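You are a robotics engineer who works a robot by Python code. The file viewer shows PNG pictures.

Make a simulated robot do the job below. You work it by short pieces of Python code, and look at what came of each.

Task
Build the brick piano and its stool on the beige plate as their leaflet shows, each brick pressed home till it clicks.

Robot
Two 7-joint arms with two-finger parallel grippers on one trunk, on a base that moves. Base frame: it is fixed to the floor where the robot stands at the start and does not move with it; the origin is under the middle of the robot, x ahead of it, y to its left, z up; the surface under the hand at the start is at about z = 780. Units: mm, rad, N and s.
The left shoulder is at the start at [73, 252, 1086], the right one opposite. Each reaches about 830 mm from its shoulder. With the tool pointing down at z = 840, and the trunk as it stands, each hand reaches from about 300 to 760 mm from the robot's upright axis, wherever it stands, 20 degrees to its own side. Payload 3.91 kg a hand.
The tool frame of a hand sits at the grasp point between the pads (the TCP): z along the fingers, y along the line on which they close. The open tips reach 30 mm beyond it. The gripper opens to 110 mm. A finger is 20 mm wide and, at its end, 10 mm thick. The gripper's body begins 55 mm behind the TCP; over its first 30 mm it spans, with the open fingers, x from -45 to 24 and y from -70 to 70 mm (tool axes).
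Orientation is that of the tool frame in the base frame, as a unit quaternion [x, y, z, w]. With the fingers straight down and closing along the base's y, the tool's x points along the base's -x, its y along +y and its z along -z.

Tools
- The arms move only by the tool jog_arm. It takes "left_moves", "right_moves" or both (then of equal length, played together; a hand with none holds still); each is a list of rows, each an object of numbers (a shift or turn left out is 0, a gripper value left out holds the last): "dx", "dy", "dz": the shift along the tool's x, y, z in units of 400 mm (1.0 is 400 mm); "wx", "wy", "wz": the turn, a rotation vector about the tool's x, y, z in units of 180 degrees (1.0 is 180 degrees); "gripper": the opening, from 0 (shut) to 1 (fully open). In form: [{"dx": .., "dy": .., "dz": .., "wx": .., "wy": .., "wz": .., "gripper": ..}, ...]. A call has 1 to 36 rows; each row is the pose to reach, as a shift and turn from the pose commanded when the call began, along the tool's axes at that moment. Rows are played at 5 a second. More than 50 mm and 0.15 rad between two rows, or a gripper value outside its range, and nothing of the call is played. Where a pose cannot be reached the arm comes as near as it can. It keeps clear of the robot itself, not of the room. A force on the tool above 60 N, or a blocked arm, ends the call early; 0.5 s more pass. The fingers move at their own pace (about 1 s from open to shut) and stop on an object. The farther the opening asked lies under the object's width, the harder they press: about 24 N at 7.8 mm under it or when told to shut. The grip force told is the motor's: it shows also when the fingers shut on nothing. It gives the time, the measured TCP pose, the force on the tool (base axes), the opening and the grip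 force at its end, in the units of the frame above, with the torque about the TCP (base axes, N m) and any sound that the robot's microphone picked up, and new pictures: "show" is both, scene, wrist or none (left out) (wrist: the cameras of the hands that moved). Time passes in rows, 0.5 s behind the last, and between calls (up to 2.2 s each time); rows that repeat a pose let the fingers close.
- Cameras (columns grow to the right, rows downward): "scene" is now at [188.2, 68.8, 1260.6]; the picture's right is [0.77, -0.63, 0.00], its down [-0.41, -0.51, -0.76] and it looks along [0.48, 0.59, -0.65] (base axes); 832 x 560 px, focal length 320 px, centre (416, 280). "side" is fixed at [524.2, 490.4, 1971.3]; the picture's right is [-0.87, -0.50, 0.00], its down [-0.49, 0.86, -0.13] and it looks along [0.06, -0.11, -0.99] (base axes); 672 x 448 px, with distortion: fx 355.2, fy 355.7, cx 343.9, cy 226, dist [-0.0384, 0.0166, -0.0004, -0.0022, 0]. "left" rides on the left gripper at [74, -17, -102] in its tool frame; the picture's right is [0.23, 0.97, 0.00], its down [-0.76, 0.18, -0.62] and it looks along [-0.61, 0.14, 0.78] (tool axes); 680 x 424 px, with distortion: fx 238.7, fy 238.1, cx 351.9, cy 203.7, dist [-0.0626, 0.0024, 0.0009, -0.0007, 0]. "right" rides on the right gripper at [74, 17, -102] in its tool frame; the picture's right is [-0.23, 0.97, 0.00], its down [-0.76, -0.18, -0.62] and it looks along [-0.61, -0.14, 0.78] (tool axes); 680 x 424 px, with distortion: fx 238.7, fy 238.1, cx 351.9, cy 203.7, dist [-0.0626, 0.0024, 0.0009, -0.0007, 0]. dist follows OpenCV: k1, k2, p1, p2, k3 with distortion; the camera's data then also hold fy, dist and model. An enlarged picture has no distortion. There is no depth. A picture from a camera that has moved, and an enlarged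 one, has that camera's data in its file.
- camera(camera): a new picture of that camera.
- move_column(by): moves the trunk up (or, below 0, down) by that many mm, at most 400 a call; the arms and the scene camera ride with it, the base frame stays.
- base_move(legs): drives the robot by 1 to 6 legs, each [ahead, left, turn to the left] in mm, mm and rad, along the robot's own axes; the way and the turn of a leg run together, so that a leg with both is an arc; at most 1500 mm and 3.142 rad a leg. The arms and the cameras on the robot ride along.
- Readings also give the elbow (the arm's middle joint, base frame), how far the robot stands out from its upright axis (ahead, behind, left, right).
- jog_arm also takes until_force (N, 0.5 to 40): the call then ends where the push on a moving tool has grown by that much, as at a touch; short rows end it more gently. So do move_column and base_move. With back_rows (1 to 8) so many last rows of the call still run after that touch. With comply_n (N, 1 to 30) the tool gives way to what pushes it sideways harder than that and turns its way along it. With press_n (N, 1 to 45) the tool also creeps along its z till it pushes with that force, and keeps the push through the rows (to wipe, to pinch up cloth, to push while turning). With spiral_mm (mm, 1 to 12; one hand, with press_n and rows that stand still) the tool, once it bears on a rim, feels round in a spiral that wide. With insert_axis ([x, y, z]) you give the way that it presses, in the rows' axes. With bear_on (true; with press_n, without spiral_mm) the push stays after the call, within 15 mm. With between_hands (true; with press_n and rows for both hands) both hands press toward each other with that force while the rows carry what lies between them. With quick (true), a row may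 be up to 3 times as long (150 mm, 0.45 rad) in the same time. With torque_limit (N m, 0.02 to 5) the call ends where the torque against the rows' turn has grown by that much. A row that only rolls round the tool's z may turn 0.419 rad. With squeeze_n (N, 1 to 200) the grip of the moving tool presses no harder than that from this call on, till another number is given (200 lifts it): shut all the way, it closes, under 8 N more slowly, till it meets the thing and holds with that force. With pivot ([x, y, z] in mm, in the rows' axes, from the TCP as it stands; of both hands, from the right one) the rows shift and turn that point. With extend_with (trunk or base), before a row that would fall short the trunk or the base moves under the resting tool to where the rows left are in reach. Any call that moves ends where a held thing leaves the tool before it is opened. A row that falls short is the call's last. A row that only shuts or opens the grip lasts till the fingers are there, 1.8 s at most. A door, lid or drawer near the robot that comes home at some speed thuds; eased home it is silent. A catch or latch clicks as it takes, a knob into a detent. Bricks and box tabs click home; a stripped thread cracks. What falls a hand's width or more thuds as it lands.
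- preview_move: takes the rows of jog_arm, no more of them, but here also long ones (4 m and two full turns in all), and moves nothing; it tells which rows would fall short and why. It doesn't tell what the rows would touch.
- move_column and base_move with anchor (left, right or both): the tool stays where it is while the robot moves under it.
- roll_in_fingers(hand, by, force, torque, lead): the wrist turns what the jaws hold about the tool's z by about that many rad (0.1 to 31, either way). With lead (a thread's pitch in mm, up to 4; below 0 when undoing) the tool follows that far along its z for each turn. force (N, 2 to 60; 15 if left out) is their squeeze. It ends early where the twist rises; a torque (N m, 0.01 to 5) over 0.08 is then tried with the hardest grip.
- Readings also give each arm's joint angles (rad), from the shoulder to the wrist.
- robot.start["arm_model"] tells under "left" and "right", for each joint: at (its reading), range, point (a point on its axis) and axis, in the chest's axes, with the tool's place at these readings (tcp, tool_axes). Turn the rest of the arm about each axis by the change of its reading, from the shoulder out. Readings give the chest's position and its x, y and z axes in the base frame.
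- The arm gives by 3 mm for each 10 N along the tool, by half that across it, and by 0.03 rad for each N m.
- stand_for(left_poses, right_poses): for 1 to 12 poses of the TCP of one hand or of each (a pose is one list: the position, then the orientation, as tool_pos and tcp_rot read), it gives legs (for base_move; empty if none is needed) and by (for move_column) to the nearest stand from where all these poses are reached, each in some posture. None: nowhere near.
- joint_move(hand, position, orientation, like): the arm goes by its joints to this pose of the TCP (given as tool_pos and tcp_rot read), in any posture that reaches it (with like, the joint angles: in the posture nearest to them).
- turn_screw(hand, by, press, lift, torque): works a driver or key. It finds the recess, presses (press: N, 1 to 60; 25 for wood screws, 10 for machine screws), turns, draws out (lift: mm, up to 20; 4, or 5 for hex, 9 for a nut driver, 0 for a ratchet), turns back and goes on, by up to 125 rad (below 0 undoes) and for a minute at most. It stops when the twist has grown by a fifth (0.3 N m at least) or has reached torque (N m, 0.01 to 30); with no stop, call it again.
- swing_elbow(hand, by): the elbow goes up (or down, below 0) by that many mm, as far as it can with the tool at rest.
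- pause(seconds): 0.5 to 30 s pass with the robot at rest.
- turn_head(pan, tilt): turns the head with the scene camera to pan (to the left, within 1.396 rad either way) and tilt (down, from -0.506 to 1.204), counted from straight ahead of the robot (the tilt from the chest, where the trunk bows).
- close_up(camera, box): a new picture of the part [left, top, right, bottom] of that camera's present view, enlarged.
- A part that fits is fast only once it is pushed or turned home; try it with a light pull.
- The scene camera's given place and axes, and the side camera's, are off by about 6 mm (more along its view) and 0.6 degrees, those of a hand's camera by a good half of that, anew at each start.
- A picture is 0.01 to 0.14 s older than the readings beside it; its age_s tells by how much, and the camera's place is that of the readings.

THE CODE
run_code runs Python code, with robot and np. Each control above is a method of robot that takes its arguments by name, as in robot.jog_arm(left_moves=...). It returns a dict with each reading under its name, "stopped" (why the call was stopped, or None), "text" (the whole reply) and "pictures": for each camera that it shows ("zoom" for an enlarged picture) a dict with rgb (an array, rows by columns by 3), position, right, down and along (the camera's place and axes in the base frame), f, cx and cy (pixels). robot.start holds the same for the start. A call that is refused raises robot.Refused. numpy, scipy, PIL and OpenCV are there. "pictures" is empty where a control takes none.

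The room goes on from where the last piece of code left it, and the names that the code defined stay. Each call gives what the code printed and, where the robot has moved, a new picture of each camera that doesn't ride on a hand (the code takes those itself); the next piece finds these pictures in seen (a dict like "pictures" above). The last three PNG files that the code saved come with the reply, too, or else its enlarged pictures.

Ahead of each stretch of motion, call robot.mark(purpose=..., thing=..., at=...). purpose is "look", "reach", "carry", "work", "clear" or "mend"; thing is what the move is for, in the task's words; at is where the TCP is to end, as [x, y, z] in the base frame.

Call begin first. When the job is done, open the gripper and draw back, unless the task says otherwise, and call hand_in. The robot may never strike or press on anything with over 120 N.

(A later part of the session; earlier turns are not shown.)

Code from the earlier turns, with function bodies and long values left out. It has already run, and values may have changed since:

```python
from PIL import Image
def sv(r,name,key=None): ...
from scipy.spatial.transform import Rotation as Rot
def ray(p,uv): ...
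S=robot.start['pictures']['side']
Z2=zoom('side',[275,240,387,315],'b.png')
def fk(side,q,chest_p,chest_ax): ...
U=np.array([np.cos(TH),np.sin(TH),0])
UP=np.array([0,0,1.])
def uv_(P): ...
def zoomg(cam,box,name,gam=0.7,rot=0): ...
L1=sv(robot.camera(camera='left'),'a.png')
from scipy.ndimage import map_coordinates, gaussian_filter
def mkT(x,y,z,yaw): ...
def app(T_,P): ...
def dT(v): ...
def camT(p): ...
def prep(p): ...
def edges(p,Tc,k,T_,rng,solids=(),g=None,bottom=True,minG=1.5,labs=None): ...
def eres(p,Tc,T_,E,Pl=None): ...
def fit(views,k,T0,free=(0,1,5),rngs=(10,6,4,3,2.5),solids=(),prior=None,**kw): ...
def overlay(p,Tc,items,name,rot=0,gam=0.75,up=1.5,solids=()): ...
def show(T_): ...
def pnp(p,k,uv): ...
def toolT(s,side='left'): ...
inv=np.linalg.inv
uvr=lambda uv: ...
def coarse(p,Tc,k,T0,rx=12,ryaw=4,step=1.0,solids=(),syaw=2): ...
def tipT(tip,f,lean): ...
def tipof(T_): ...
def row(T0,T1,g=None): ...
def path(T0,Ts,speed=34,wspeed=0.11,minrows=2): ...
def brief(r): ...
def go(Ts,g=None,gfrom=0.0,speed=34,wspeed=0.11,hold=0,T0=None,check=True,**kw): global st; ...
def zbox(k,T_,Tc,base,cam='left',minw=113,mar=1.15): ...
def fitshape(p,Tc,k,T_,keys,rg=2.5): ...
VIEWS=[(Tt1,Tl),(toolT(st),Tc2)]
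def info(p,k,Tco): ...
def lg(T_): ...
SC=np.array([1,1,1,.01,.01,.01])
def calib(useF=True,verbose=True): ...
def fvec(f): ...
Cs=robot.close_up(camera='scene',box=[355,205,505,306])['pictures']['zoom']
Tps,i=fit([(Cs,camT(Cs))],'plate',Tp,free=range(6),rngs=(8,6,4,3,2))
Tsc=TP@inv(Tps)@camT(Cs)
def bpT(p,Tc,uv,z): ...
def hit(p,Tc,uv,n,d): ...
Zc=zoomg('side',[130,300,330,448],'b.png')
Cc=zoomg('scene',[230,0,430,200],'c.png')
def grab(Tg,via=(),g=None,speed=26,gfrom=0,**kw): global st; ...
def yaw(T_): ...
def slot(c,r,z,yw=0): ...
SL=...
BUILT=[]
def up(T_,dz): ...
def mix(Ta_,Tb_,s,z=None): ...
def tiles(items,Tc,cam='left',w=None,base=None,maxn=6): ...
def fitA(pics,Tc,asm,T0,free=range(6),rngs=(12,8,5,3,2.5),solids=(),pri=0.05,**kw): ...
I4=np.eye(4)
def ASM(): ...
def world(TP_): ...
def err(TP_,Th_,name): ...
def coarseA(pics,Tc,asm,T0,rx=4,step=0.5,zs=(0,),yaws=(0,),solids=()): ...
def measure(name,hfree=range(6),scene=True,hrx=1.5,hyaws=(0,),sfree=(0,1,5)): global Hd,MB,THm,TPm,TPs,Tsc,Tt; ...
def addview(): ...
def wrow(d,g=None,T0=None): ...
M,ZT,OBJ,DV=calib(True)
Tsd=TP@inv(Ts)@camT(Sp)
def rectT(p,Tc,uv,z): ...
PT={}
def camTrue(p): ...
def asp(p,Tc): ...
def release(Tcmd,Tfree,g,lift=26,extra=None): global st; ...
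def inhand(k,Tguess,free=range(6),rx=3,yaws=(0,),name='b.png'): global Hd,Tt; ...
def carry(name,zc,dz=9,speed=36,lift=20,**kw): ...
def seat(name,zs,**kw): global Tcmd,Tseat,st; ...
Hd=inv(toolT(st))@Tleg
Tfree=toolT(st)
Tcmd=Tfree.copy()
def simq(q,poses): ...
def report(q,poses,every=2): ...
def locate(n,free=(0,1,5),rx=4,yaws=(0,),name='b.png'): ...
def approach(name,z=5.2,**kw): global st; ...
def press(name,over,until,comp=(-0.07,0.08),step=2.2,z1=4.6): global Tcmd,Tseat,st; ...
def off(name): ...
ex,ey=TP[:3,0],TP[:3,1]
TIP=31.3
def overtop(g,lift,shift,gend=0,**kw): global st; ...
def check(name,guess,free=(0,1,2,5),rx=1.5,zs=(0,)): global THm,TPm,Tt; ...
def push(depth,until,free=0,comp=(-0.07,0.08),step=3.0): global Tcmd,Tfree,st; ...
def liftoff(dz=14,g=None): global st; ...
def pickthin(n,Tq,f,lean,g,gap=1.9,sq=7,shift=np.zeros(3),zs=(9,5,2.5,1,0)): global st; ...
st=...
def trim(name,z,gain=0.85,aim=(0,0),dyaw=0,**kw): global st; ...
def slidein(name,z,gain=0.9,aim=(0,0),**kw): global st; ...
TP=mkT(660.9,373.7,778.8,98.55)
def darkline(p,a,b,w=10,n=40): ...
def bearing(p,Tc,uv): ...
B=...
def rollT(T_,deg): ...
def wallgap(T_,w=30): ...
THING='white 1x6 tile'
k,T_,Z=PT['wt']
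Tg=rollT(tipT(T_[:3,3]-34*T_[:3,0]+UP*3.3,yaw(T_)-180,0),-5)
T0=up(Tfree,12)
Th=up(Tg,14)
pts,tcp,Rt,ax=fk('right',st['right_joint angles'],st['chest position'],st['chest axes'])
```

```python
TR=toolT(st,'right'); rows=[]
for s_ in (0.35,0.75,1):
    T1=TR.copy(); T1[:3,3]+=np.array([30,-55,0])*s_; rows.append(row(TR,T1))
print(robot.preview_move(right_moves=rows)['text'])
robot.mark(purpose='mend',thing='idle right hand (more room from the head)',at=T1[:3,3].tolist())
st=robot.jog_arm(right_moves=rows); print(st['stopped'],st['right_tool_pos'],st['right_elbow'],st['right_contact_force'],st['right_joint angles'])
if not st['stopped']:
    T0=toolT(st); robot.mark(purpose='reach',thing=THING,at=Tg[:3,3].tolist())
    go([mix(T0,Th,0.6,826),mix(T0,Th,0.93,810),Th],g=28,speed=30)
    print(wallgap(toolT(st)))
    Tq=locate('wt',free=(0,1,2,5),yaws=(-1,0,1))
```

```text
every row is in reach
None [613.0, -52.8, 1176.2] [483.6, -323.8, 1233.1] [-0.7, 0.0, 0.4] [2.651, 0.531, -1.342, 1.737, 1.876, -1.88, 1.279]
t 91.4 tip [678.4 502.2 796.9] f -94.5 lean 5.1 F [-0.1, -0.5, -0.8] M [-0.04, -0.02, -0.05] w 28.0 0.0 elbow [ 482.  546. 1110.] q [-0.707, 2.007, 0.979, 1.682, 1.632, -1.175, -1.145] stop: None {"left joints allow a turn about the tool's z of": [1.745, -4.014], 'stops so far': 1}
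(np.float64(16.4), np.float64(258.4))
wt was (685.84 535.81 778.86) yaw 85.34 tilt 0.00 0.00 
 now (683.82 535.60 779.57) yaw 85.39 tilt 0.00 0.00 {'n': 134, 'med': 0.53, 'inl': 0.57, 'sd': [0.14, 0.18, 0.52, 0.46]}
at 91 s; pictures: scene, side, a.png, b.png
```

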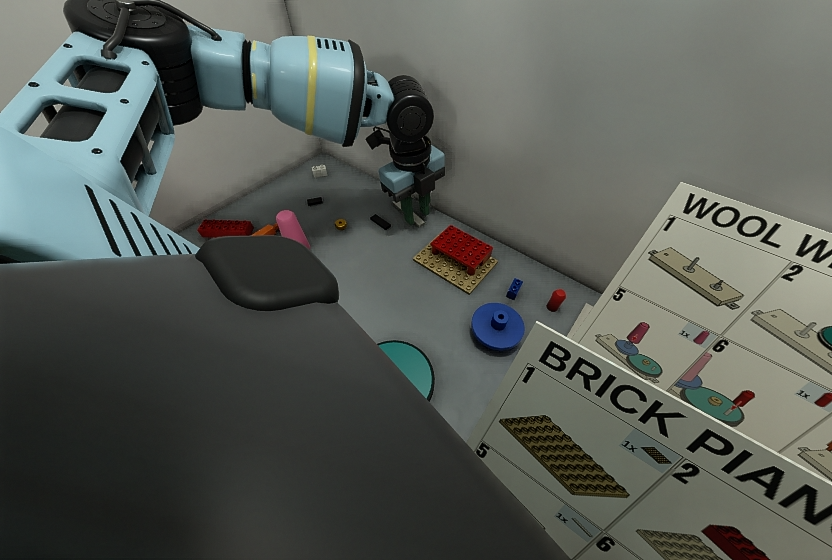

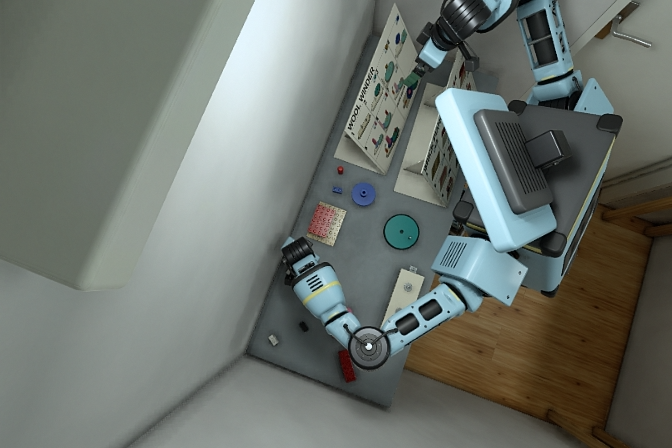

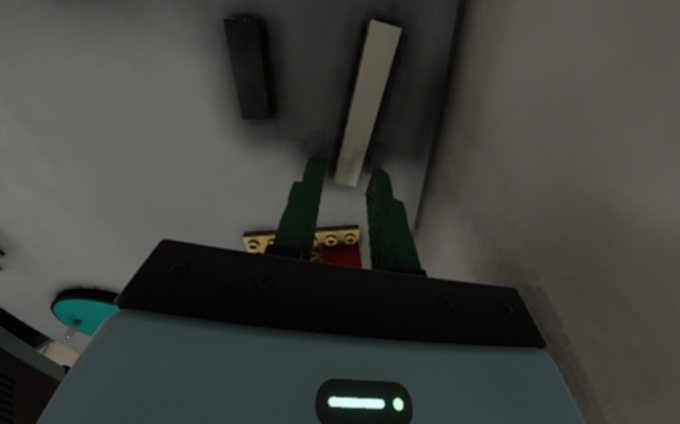

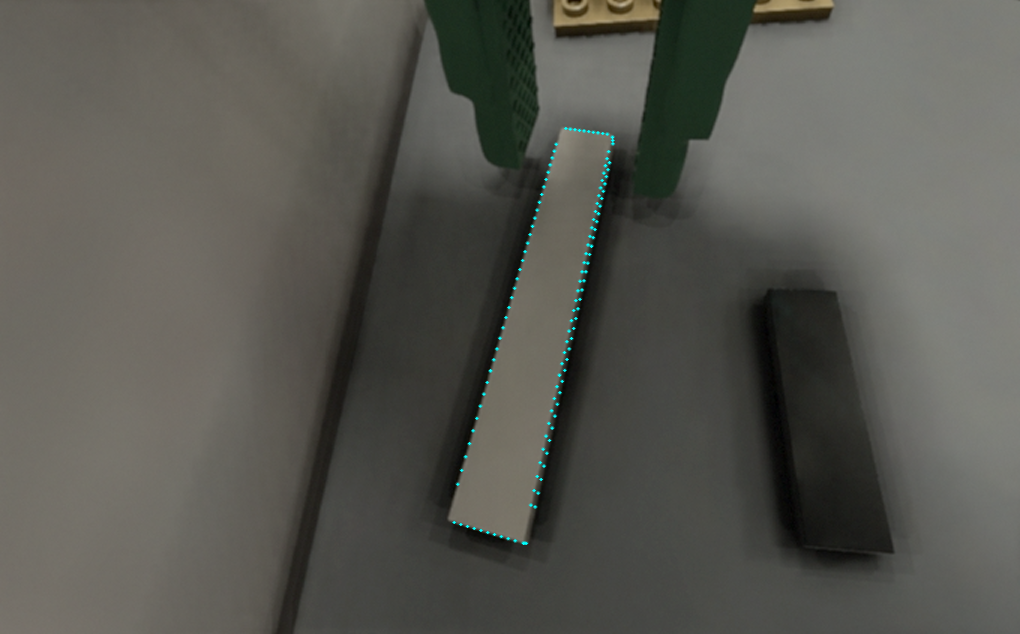

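```python
Tk3=locate('k3',free=(0,1,5),rx=3,name='c.png'); PT['k3']=('t13',Tk3,Z2)
Tq[2,3]=779.2; T0=toolT(st)
Tg=rollT(tipT(Tq[:3,3]-33*Tq[:3,0]+UP*3.3,yaw(Tq)-180,0),-5); print(wallgap(Tg))
robot.mark(purpose='reach',thing=THING,at=Tg[:3,3].tolist())
st=robot.jog_arm(left_moves=[row(T0,up(Tg,z),24) for z in (10,6,3,1.2,0)],until_force=3); brief(st)
PT['wt']=('t16',Tq,Z2); Tq=locate('wt',free=(0,1,2,5),rx=2); H_=inv(toolT(st))@Tq; print(show(H_@np.diag([1,-1,-1,1.])))
if abs(H_[1,3])<2.5 and H_[2,3]<34.3:
    st=robot.jog_arm(left_moves=[wrow(UP*0,0)],squeeze_n=7); brief(st); sv(robot.camera(camera='left'),'a.png'); inhand('t16',Tq,rx=1.5)
```

```text
k3 was (623.71 552.53 778.86) yaw 94.51 tilt 0.00 0.00 
 now (621.41 552.25 778.86) yaw 94.14 tilt 0.00 0.00 {'n': 80, 'med': 0.5, 'inl': 0.71, 'sd': [0.1, 0.12, 0.9]}
(np.float64(13.3), np.float64(258.0))
t 92.7 tip [680.9 502.5 783. ] f -94.6 lean 5.0 F [-0.7, -0.4, -0.7] M [-0.01, 0.02, -0.02] w 23.9 0.1 elbow [ 485.  541. 1107.] q [-0.733, 2.021, 0.969, 1.665, 1.627, -1.14, -1.147] stop: None {"left joints allow a turn about the tool's z of": [1.745, -4.189], 'stops so far': 1}
wt was (683.82 535.60 779.20) yaw 85.39 tilt 0.00 0.00 
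 now (684.35 535.63 779.30) yaw 85.21 tilt 0.00 0.00 {'n': 134, 'med': 0.54, 'inl': 0.69, 'sd': [0.14, 0.18, 0.5, 0.43]}
(33.29 0.46 33.89) yaw 0.24 tilt -0.22 5.02
t 93.7 tip [680.9 503.3 782.9] f -94.7 lean 4.9 F [-0.4, 0.3, 0.1] M [0.01, 0.01, 0.0] w 15.3 6.7 elbow [ 483.  542. 1104.] q [-0.735, 2.025, 0.97, 1.658, 1.635, -1.141, -1.154] stop: None {"left joints allow a turn about the tool's z of": [1.745, -4.189], 'stops so far': 1}
part (683.65 536.94 779.22) yaw 85.17 tilt -0.03 0.83 {'n': 106, 'med': 0.1, 'inl': 0.97, 'sd': [0.04, 0.07, 0.27, 0.96, 0.62, 0.17]} 
 in tool (33.74 -0.36 33.60) yaw 0.13 tilt 0.14 5.71
at 94 s; pictures: scene, side, c.png, a.png, b.png
```

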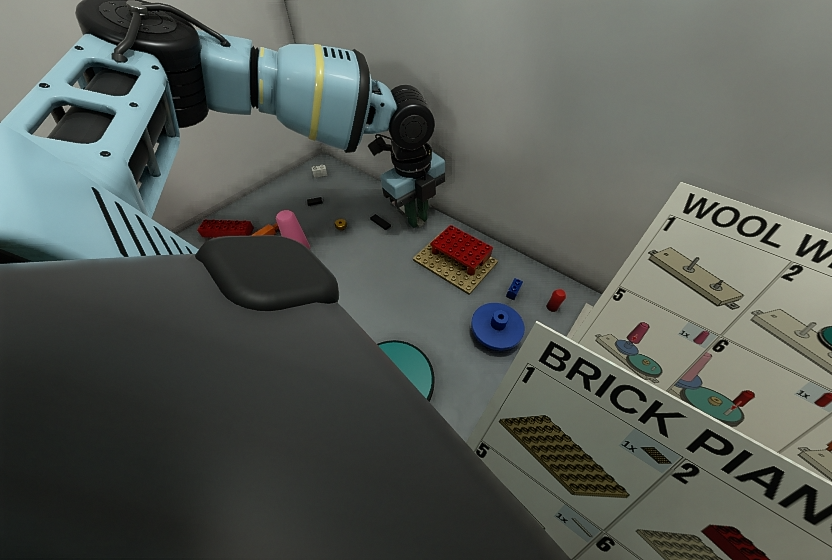

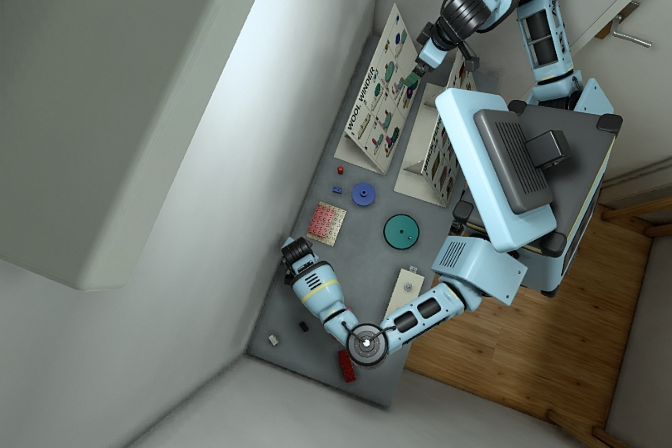

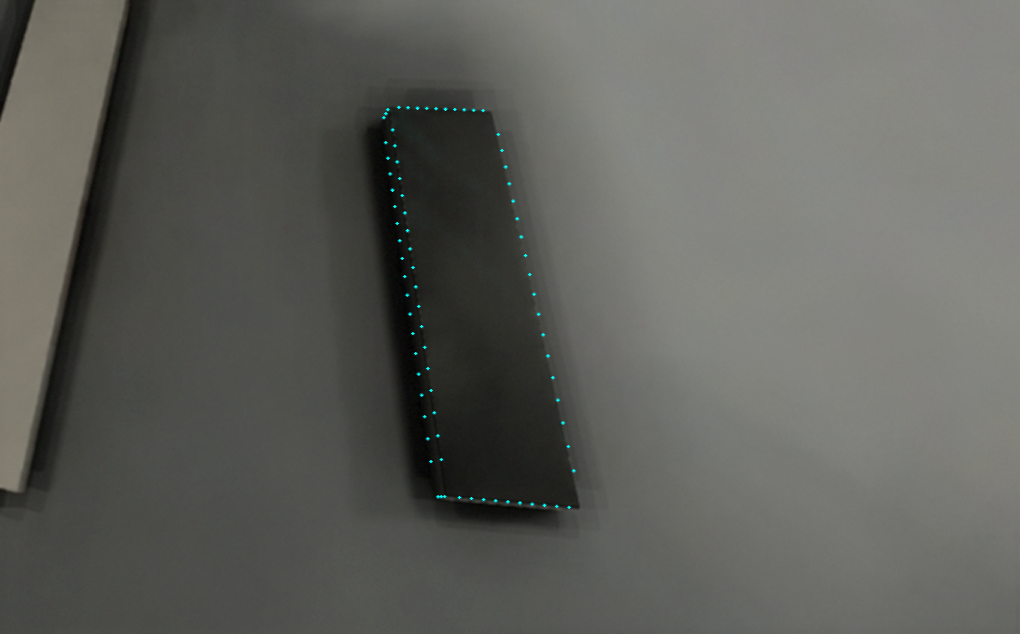

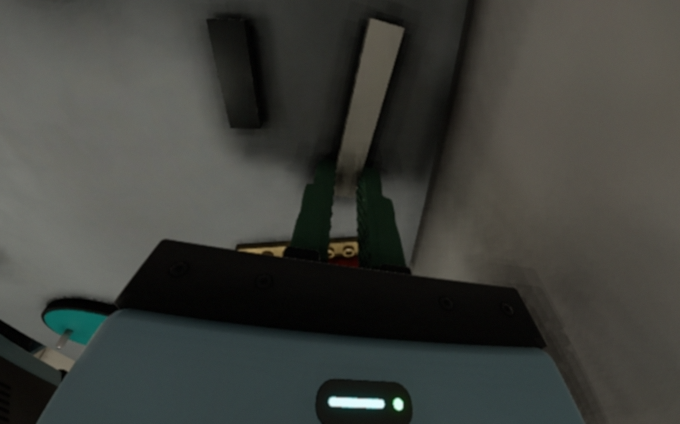

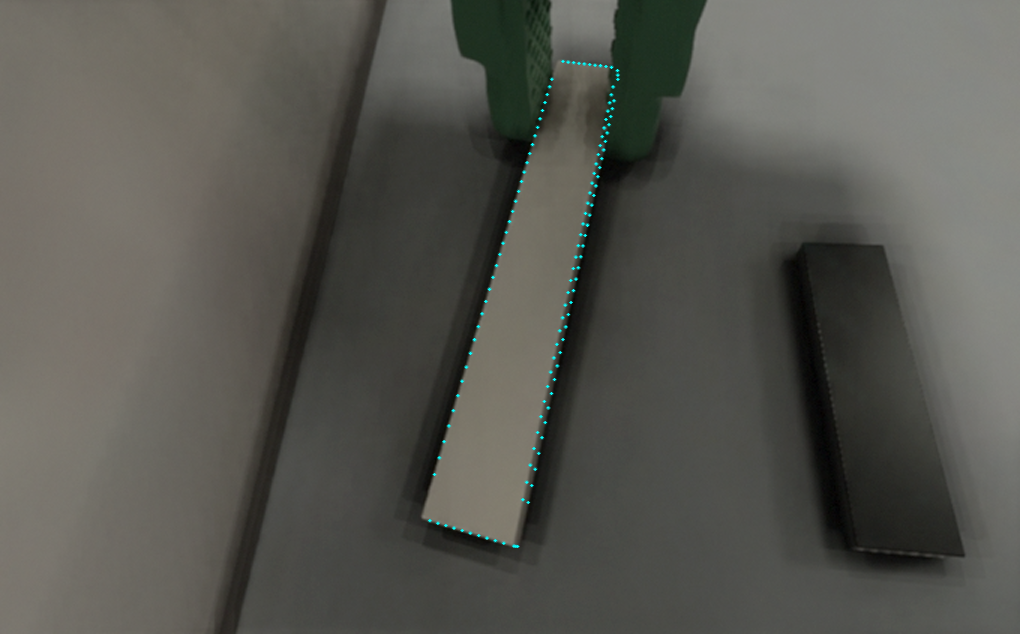

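```python
T0=toolT(st); Tpl=TP@SL['wt'][1]@inv(Hd); Th=up(Tpl,7.5); print(show(Tpl),wallgap(Tpl))
T1=up(T0,18); T1[:3,3]+=-2*U
robot.mark(purpose='carry',thing=THING,at=Tpl[:3,3].tolist())
go([T1,mix(T0,Th,0.2,828),mix(T0,Th,0.5,834),mix(T0,Th,0.93,832),Th],speed=30)
def rescene():
    global Tsc
    ps=robot.close_up(camera='scene',box=[390,205,529,299])['pictures']['zoom']; Tc0=camT(ps)@inv(camT(Cs))@(TP@inv(Tps)@camT(Cs))
    T1=coarseA([ps],Tc0,ASM(),TP,rx=7,step=.7); T1,i=fitA([ps],Tc0,ASM(),T1,rngs=(5,4,3,2)); Tsc=TP@inv(T1)@Tc0; print('scene',i)
rescene(); measure('wt')
```

```text
(655.11 338.80 844.36) yaw 98.67 tilt 0.16 174.30 (np.float64(67.7), np.float64(424.6))
t 95.9 tip [657.7 337.5 819.7] f -81.3 lean 5.7 F [-0.4, -1.1, 0.8] M [-0.02, 0.0, 0.01] w 15.3 6.3 elbow [ 540.  484. 1139.] q [-0.702, 2.267, 1.047, 1.941, 1.573, -1.208, -0.393] stop: None {"left joints allow a turn about the tool's z of": [2.618, -3.316], 'stops so far': 1}
scene {'n': 1261, 'med': 0.2, 'inl': 0.91, 'sd': [0.17, 0.29, 0.36, 0.25, 0.19, 0.14]}
held in tool (33.76 -0.43 33.37) yaw 0.13 tilt 0.65 5.50 {'n': 110, 'med': 0.14, 'inl': 0.93, 'sd': [0.05, 0.07, 0.33, 1.22, 0.75, 0.22]}
plate (660.64 373.17 778.26) yaw 98.62 tilt -0.14 -0.17 {'n': 1185, 'med': 0.44, 'inl': 0.79, 'sd': [0.03, 0.03, 0.06, 0.12, 0.11, 0.05]}
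HAND: held vs slot (-1.00 0.26 6.25) yaw 0.01 tilt -0.73 -0.04
SCENE: held vs slot (-1.08 0.45 6.25) yaw 0.17 tilt -0.73 -0.04 {'n': 105, 'med': 0.26, 'inl': 0.95, 'sd': [0.17, 0.14, 0.64]} plate moved (0.01 -0.01 -0.02) yaw -0.00 tilt -0.00 -0.00 0.19
at 96 s; pictures: scene, side, a.png, b.png
```

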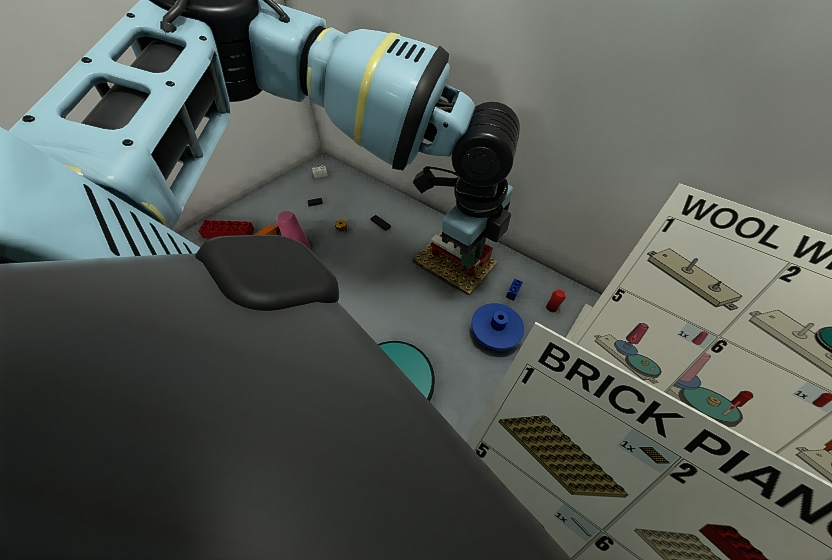

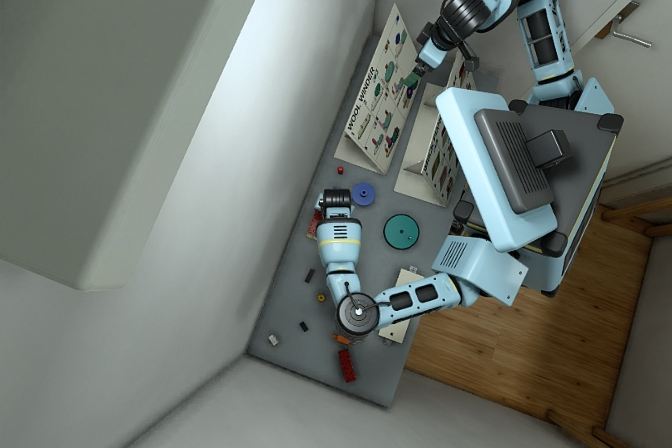

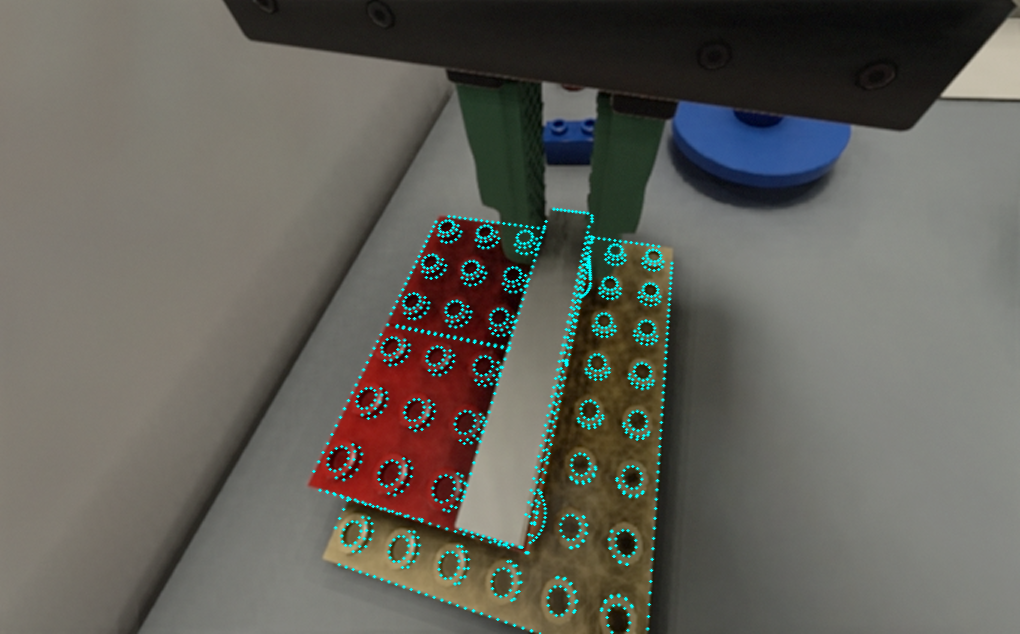

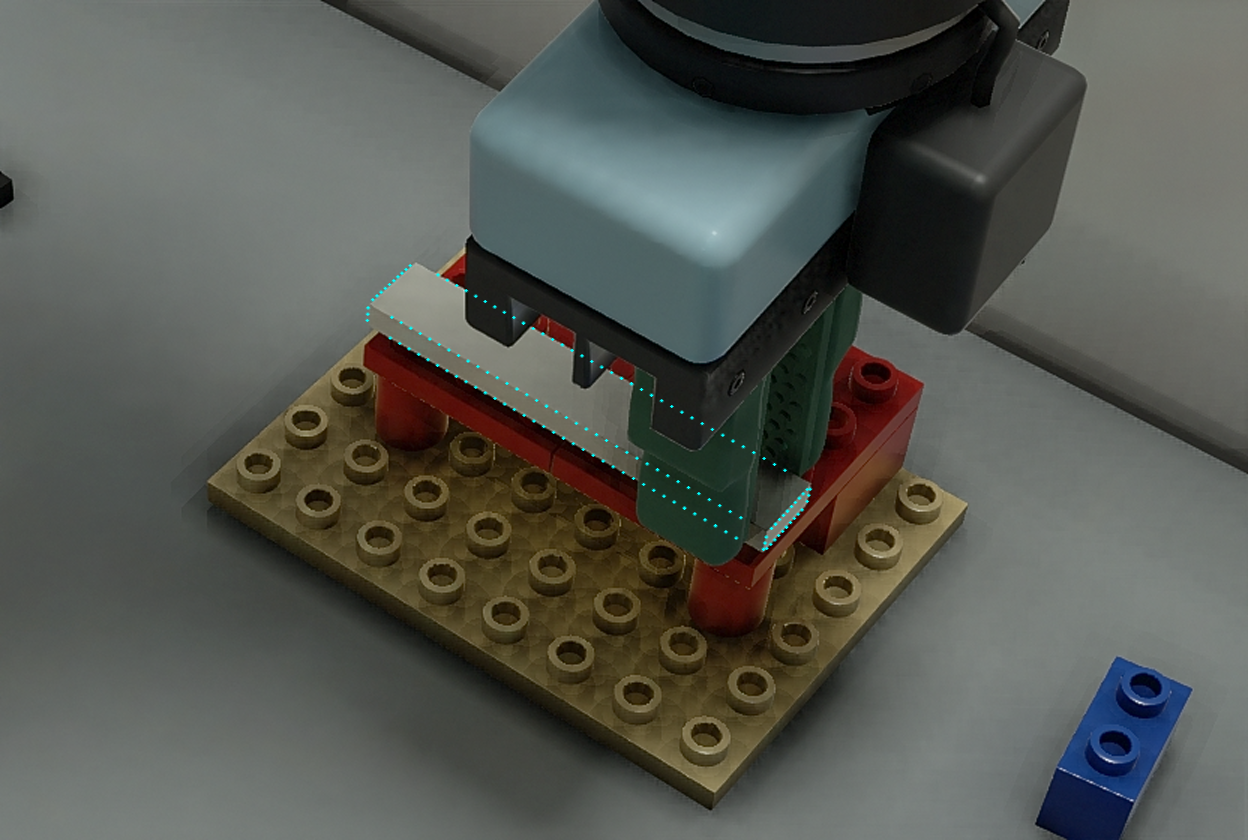

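```python
slidein('wt',3.3,gain=0.85)
```

```text
t 96.8 tip [658.6 340.9 818.4] f -81.3 lean 5.7 F [-0.2, 0.5, 1.3] M [-0.01, 0.02, -0.03] w 15.3 6.2 elbow [ 543.  482. 1135.] q [-0.703, 2.265, 1.044, 1.936, 1.571, -1.204, -0.398] stop: None {"left joints allow a turn about the tool's z of": [2.618, -3.316], 'stops so far': 1}
held in tool (33.73 -0.44 33.55) yaw 0.18 tilt 0.39 6.19 {'n': 110, 'med': 0.29, 'inl': 0.9, 'sd': [0.05, 0.08, 0.35, 1.66, 0.79, 0.24]}
plate (660.55 375.06 778.52) yaw 98.63 tilt -0.04 -0.20 {'n': 1154, 'med': 0.48, 'inl': 0.78, 'sd': [0.03, 0.03, 0.06, 0.13, 0.12, 0.05]}
HAND: held vs slot (0.25 -0.99 4.41) yaw -0.08 tilt -0.42 0.69
at 97 s; pictures: scene, side, a.png
```

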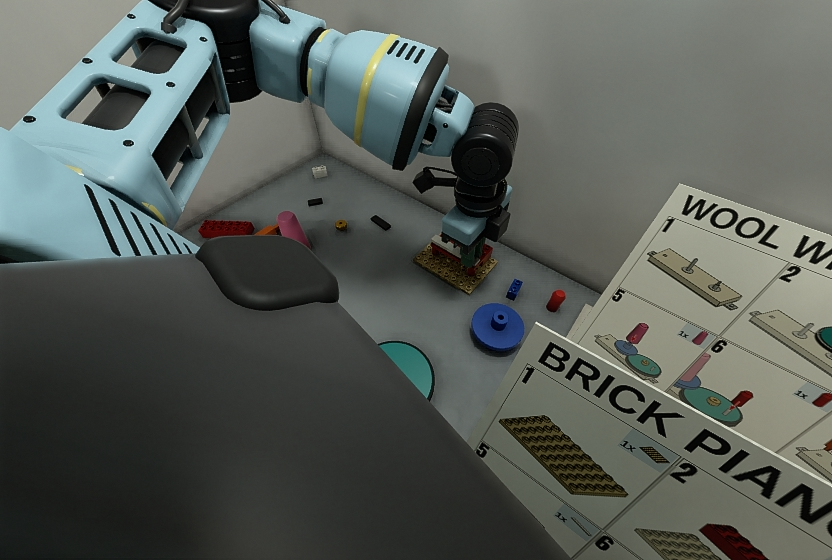

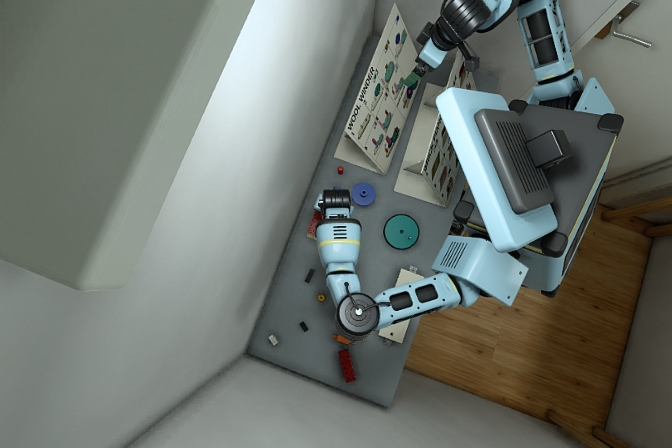

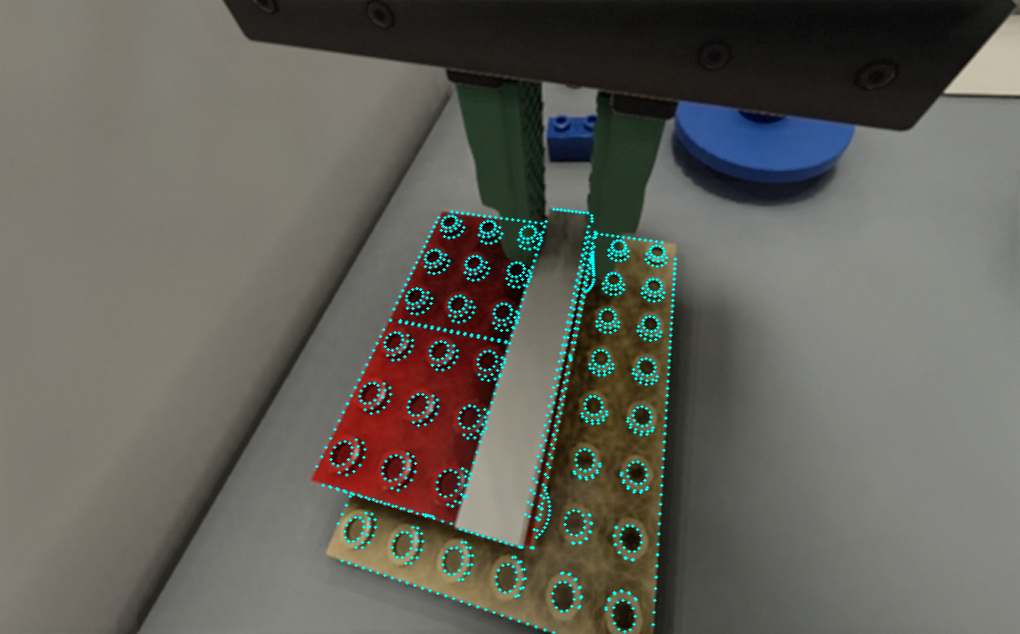

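```python
d=0.85*ey-0.15*ex
robot.mark(purpose='carry',thing=THING,at=(toolT(st)[:3,3]+d).tolist())
st=robot.jog_arm(left_moves=[wrow(d*0.5+UP*0.6),wrow(d+UP*0.5),wrow(d-UP*0.5)]); brief(st); measure('wt')
```

```text
t 97.6 tip [658.9 338.8 817.9] f -81.3 lean 5.7 F [0.0, 0.9, 0.7] M [0.01, -0.02, 0.0] w 15.3 6.7 elbow [ 543.  482. 1135.] q [-0.703, 2.265, 1.044, 1.941, 1.569, -1.203, -0.393] stop: None {"left joints allow a turn about the tool's z of": [2.618, -3.316], 'stops so far': 1}
held in tool (33.75 -0.41 33.42) yaw 0.15 tilt 0.60 5.47 {'n': 111, 'med': 0.21, 'inl': 0.89, 'sd': [0.05, 0.07, 0.35, 1.27, 0.78, 0.24]}
plate (661.90 373.37 778.80) yaw 98.68 tilt -0.00 -0.19 {'n': 1174, 'med': 0.47, 'inl': 0.79, 'sd': [0.03, 0.03, 0.06, 0.13, 0.11, 0.05]}
HAND: held vs slot (0.00 0.11 3.76) yaw -0.09 tilt -0.66 -0.03
SCENE: held vs slot (-0.02 0.34 3.76) yaw 0.15 tilt -0.66 -0.03 {'n': 106, 'med': 0.27, 'inl': 0.94, 'sd': [0.17, 0.15, 0.64]} plate moved (-0.66 0.03 -0.14) yaw 0.00 tilt -0.02 -0.01 0.18
at 98 s; pictures: scene, side, a.png, b.png
```

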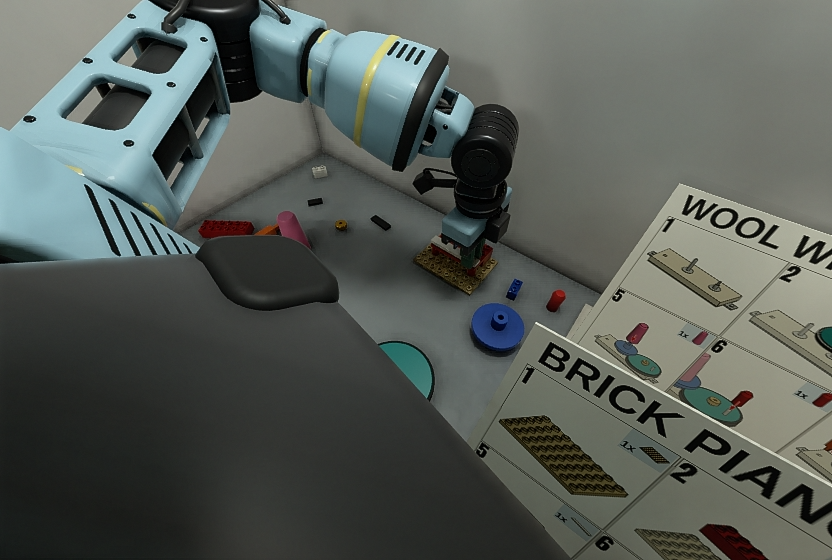

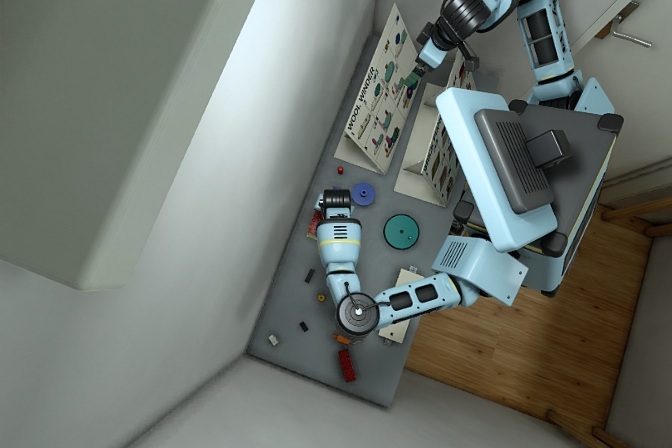

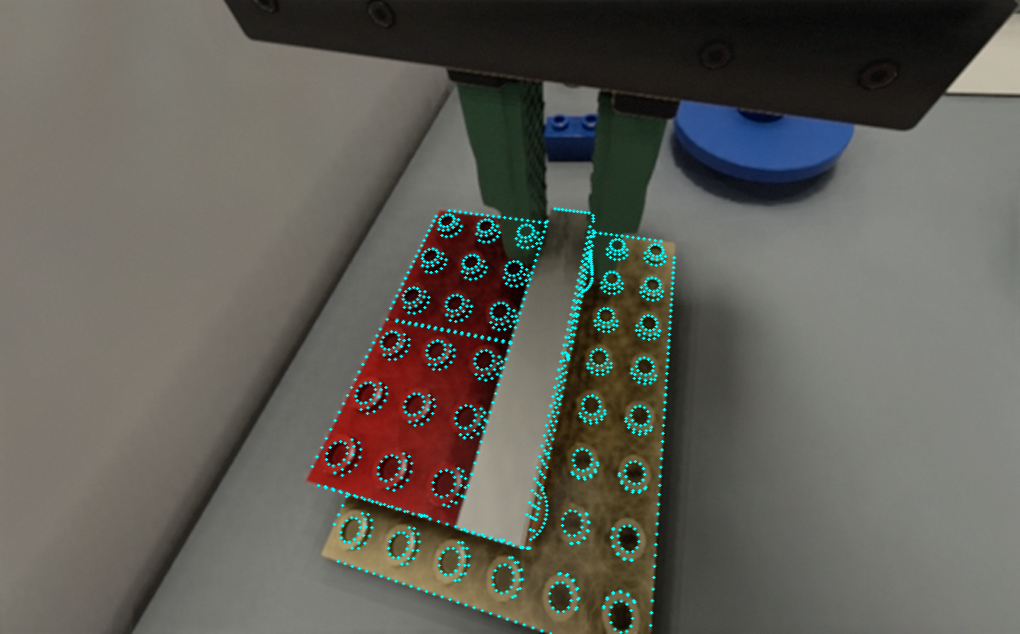

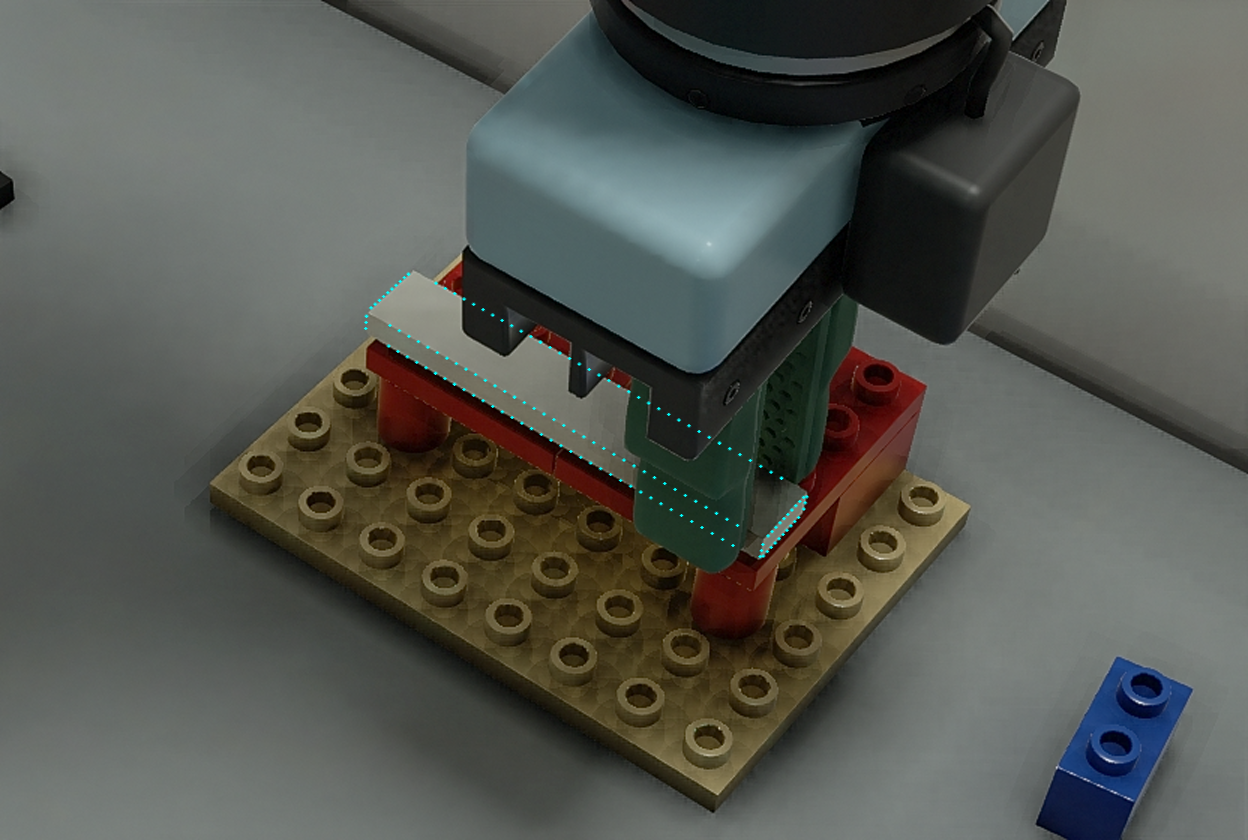

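```python
def overtop2(name,g,col,rw,ztip,f,lean=0,lift=9):
    global st
    T0=toolT(st); p=app(TPm,[(3.5-col)*16,(rw-2.5)*16,ztip+(TIP-30)]); T1=tipT(p,f,lean); T2=up(T0,lift)
    robot.mark(purpose='work',thing=THING,at=T1[:3,3].tolist())
    rows=[row(T0,T0,g),row(T0,up(T0,lift*0.6),g),row(T0,mix(T2,T1,0.1),g),row(T0,mix(T2,T1,0.6),g*0.4),row(T0,T1,0),row(T0,T1,0)]
    st=robot.jog_arm(left_moves=rows,squeeze_n=12); brief(st)
fW=yaw(TP)-180
overtop2('wt',24,3.5,3,46.0,fW)
check('wt',mkT(0,0,3.7,0))
```

```text
t 99.4 tip [651.8 371.5 825.9] f -81.4 lean 0.3 F [-0.7, -0.5, 0.1] M [-0.02, 0.0, -0.04] w 0.2 19.0 elbow [ 528.  499. 1132.] q [-0.691, 2.199, 1.058, 1.873, 1.689, -1.281, -0.559] stop: None {"left joints allow a turn about the tool's z of": [2.443, -3.491], 'stops so far': 1}
plate (660.63 373.26 778.70) yaw 98.55 tilt 0.02 -0.11 0.36 | HAND part vs slot (1.56 0.65 6.95) yaw -0.01 tilt 0.00 -0.00 {'n': 46, 'med': 0.05, 'inl': 0.91, 'sd': [0.14, 0.11, 0.59, 0.31]}
tip in plate (col,row,z) [ 3.53  3.06 45.92]
at 99 s; pictures: scene, side, a.png
```

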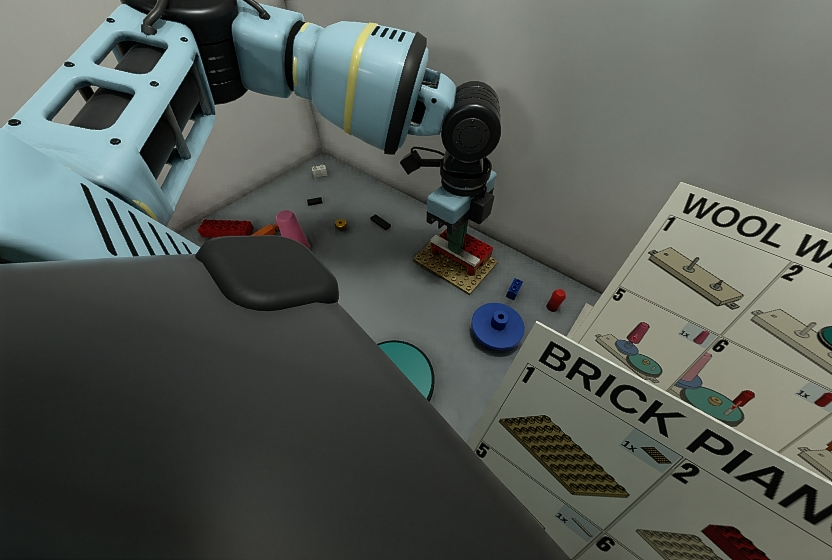

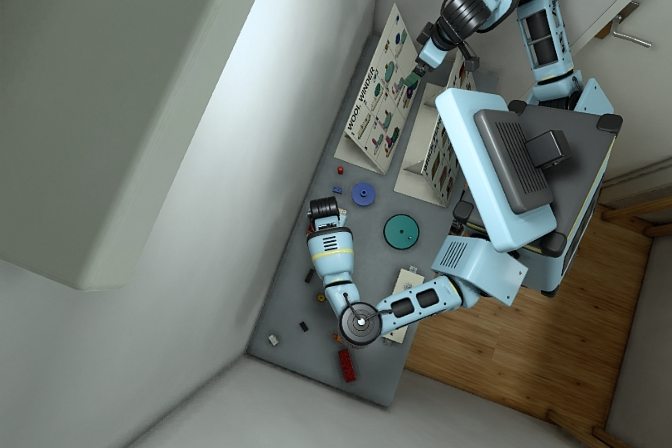

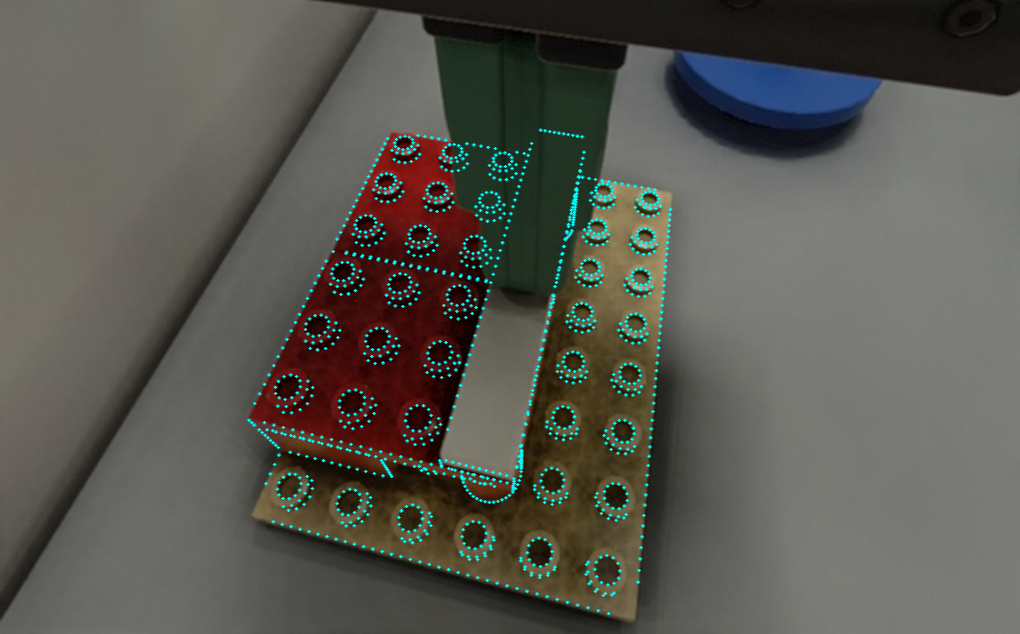

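```python
def scheck(name,guess,free=(0,1,5),name2='b.png'):
    k=SL[name][0]; ps=robot.close_up(camera='scene',box=[390,205,529,299])['pictures']['zoom']; Tg_=TP@SL[name][1]@guess
    T1=coarseA([ps],Tsc,ASM(),TP,rx=4,solids=[(k,Tg_)]); T1,i=fitA([ps],Tsc,ASM(),T1,rngs=(4,3,2),solids=[(k,Tg_)])
    T2,i2=fitA([ps],Tsc,[(k,I4)],T1@SL[name][1]@guess,free=free,rngs=(5,4,3,2),solids=world(T1)); print('SCENE part vs slot',err(T1,T2,name),i2,i['med']); overlay(ps,Tsc,[(k,T2)],name2,solids=world(T1))
check('wt',mkT(0,0,3.7,0),free=(0,1,5)); scheck('wt',mkT(0,0,3.7,0),free=(0,1,2,5))
```

```text
plate (660.63 373.26 778.70) yaw 98.55 tilt 0.03 -0.11 0.36 | HAND part vs slot (0.86 -0.00 3.70) yaw 0.43 tilt 0.00 0.00 {'n': 48, 'med': 0.83, 'inl': 0.52, 'sd': [0.07, 0.11, 0.41]}
tip in plate (col,row,z) [ 3.53  3.06 45.92]
SCENE part vs slot (-0.48 0.95 4.58) yaw -0.26 tilt 0.00 0.00 {'n': 127, 'med': 0.29, 'inl': 0.99, 'sd': [0.5, 0.96, 1.17, 0.43]} 0.17
at 99 s; pictures: a.png, b.png
```

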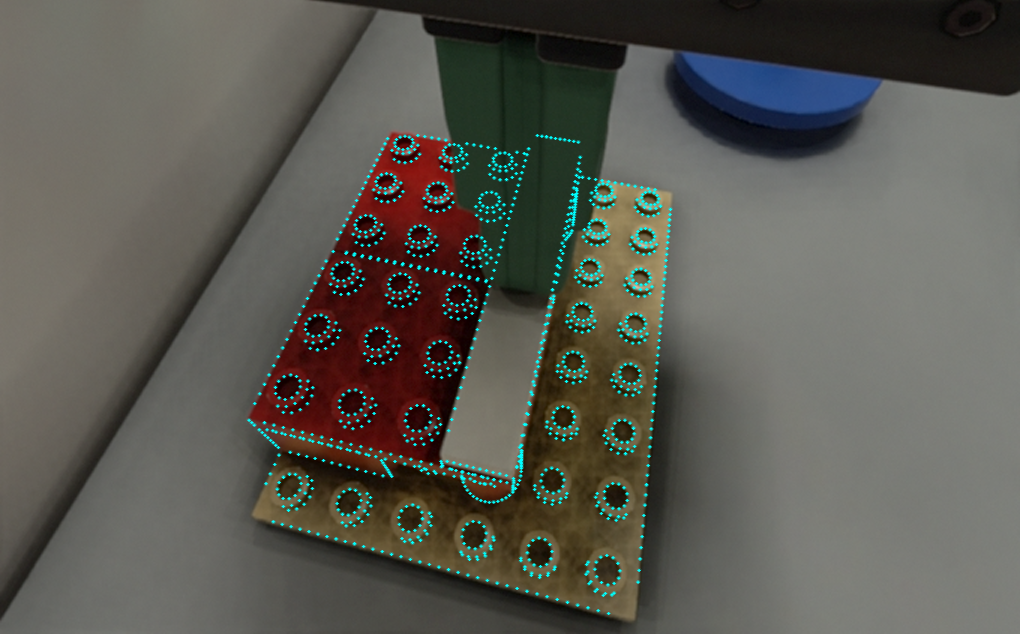

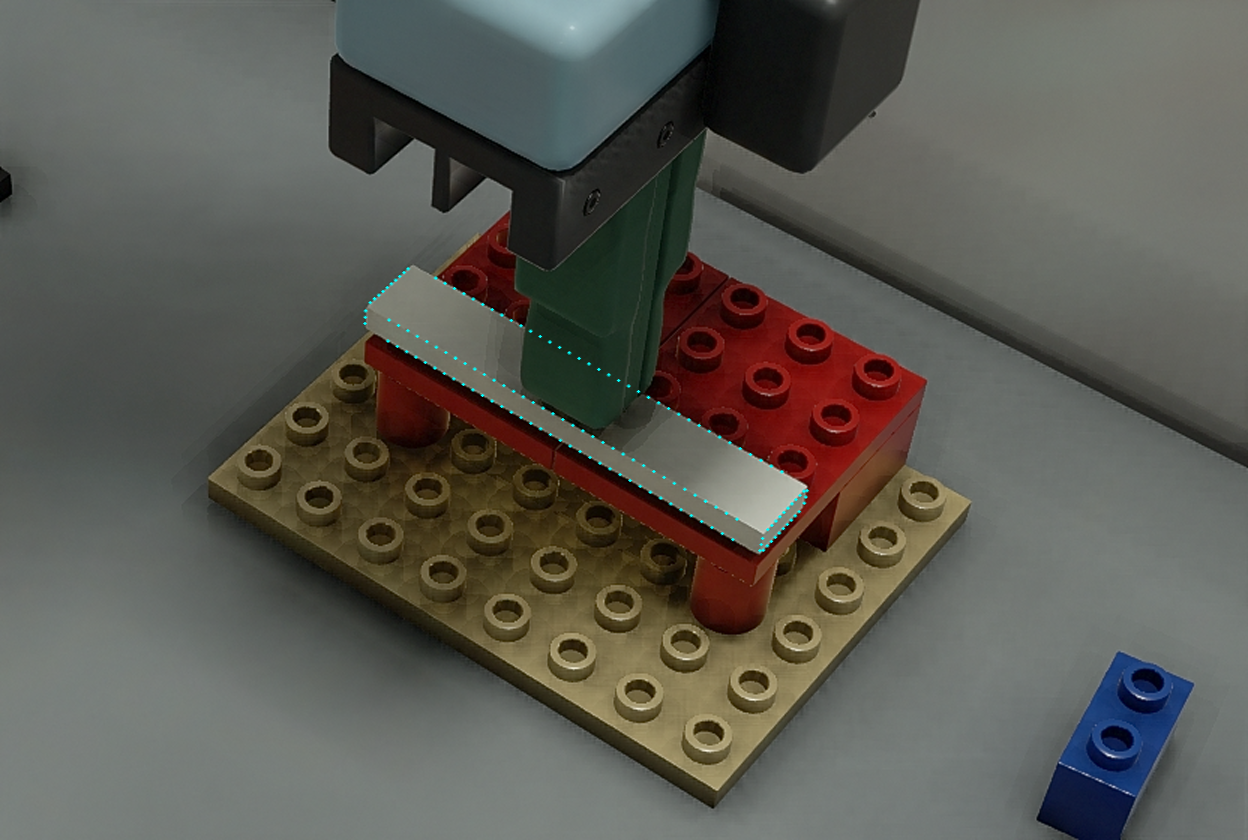

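```python
push(17,34,free=4.2)
check('wt',mkT(0,0,0,0),free=(0,1,5)); scheck('wt',mkT(0,0,0,0),free=(0,1,5))
```

```text
t 101.4 tip [652.7 372.  818.5] f -81.4 lean 0.5 F [-3.0, -0.3, 28.9] M [0.02, 0.08, 0.03] w 0.2 19.1 elbow [ 523.  496. 1127.] q [-0.705, 2.203, 1.045, 1.868, 1.672, -1.257, -0.559] stop: None {"left joints allow a turn about the tool's z of": [2.443, -3.491], 'heard': 'click', 'stops so far': 1}
plate (660.71 373.01 779.24) yaw 98.62 tilt -0.10 -0.13 0.34 | HAND part vs slot (1.46 -0.05 0.00) yaw 0.10 tilt 0.00 -0.00 {'n': 50, 'med': 0.25, 'inl': 0.98, 'sd': [0.05, 0.1, 0.4]}
tip in plate (col,row,z) [ 3.48  3.   37.98]
SCENE part vs slot (-0.01 0.11 0.00) yaw 0.03 tilt 0.00 0.00 {'n': 123, 'med': 0.23, 'inl': 0.98, 'sd': [0.11, 0.12, 0.41]} 0.16
at 101 s; pictures: scene, side, a.png, b.png
```

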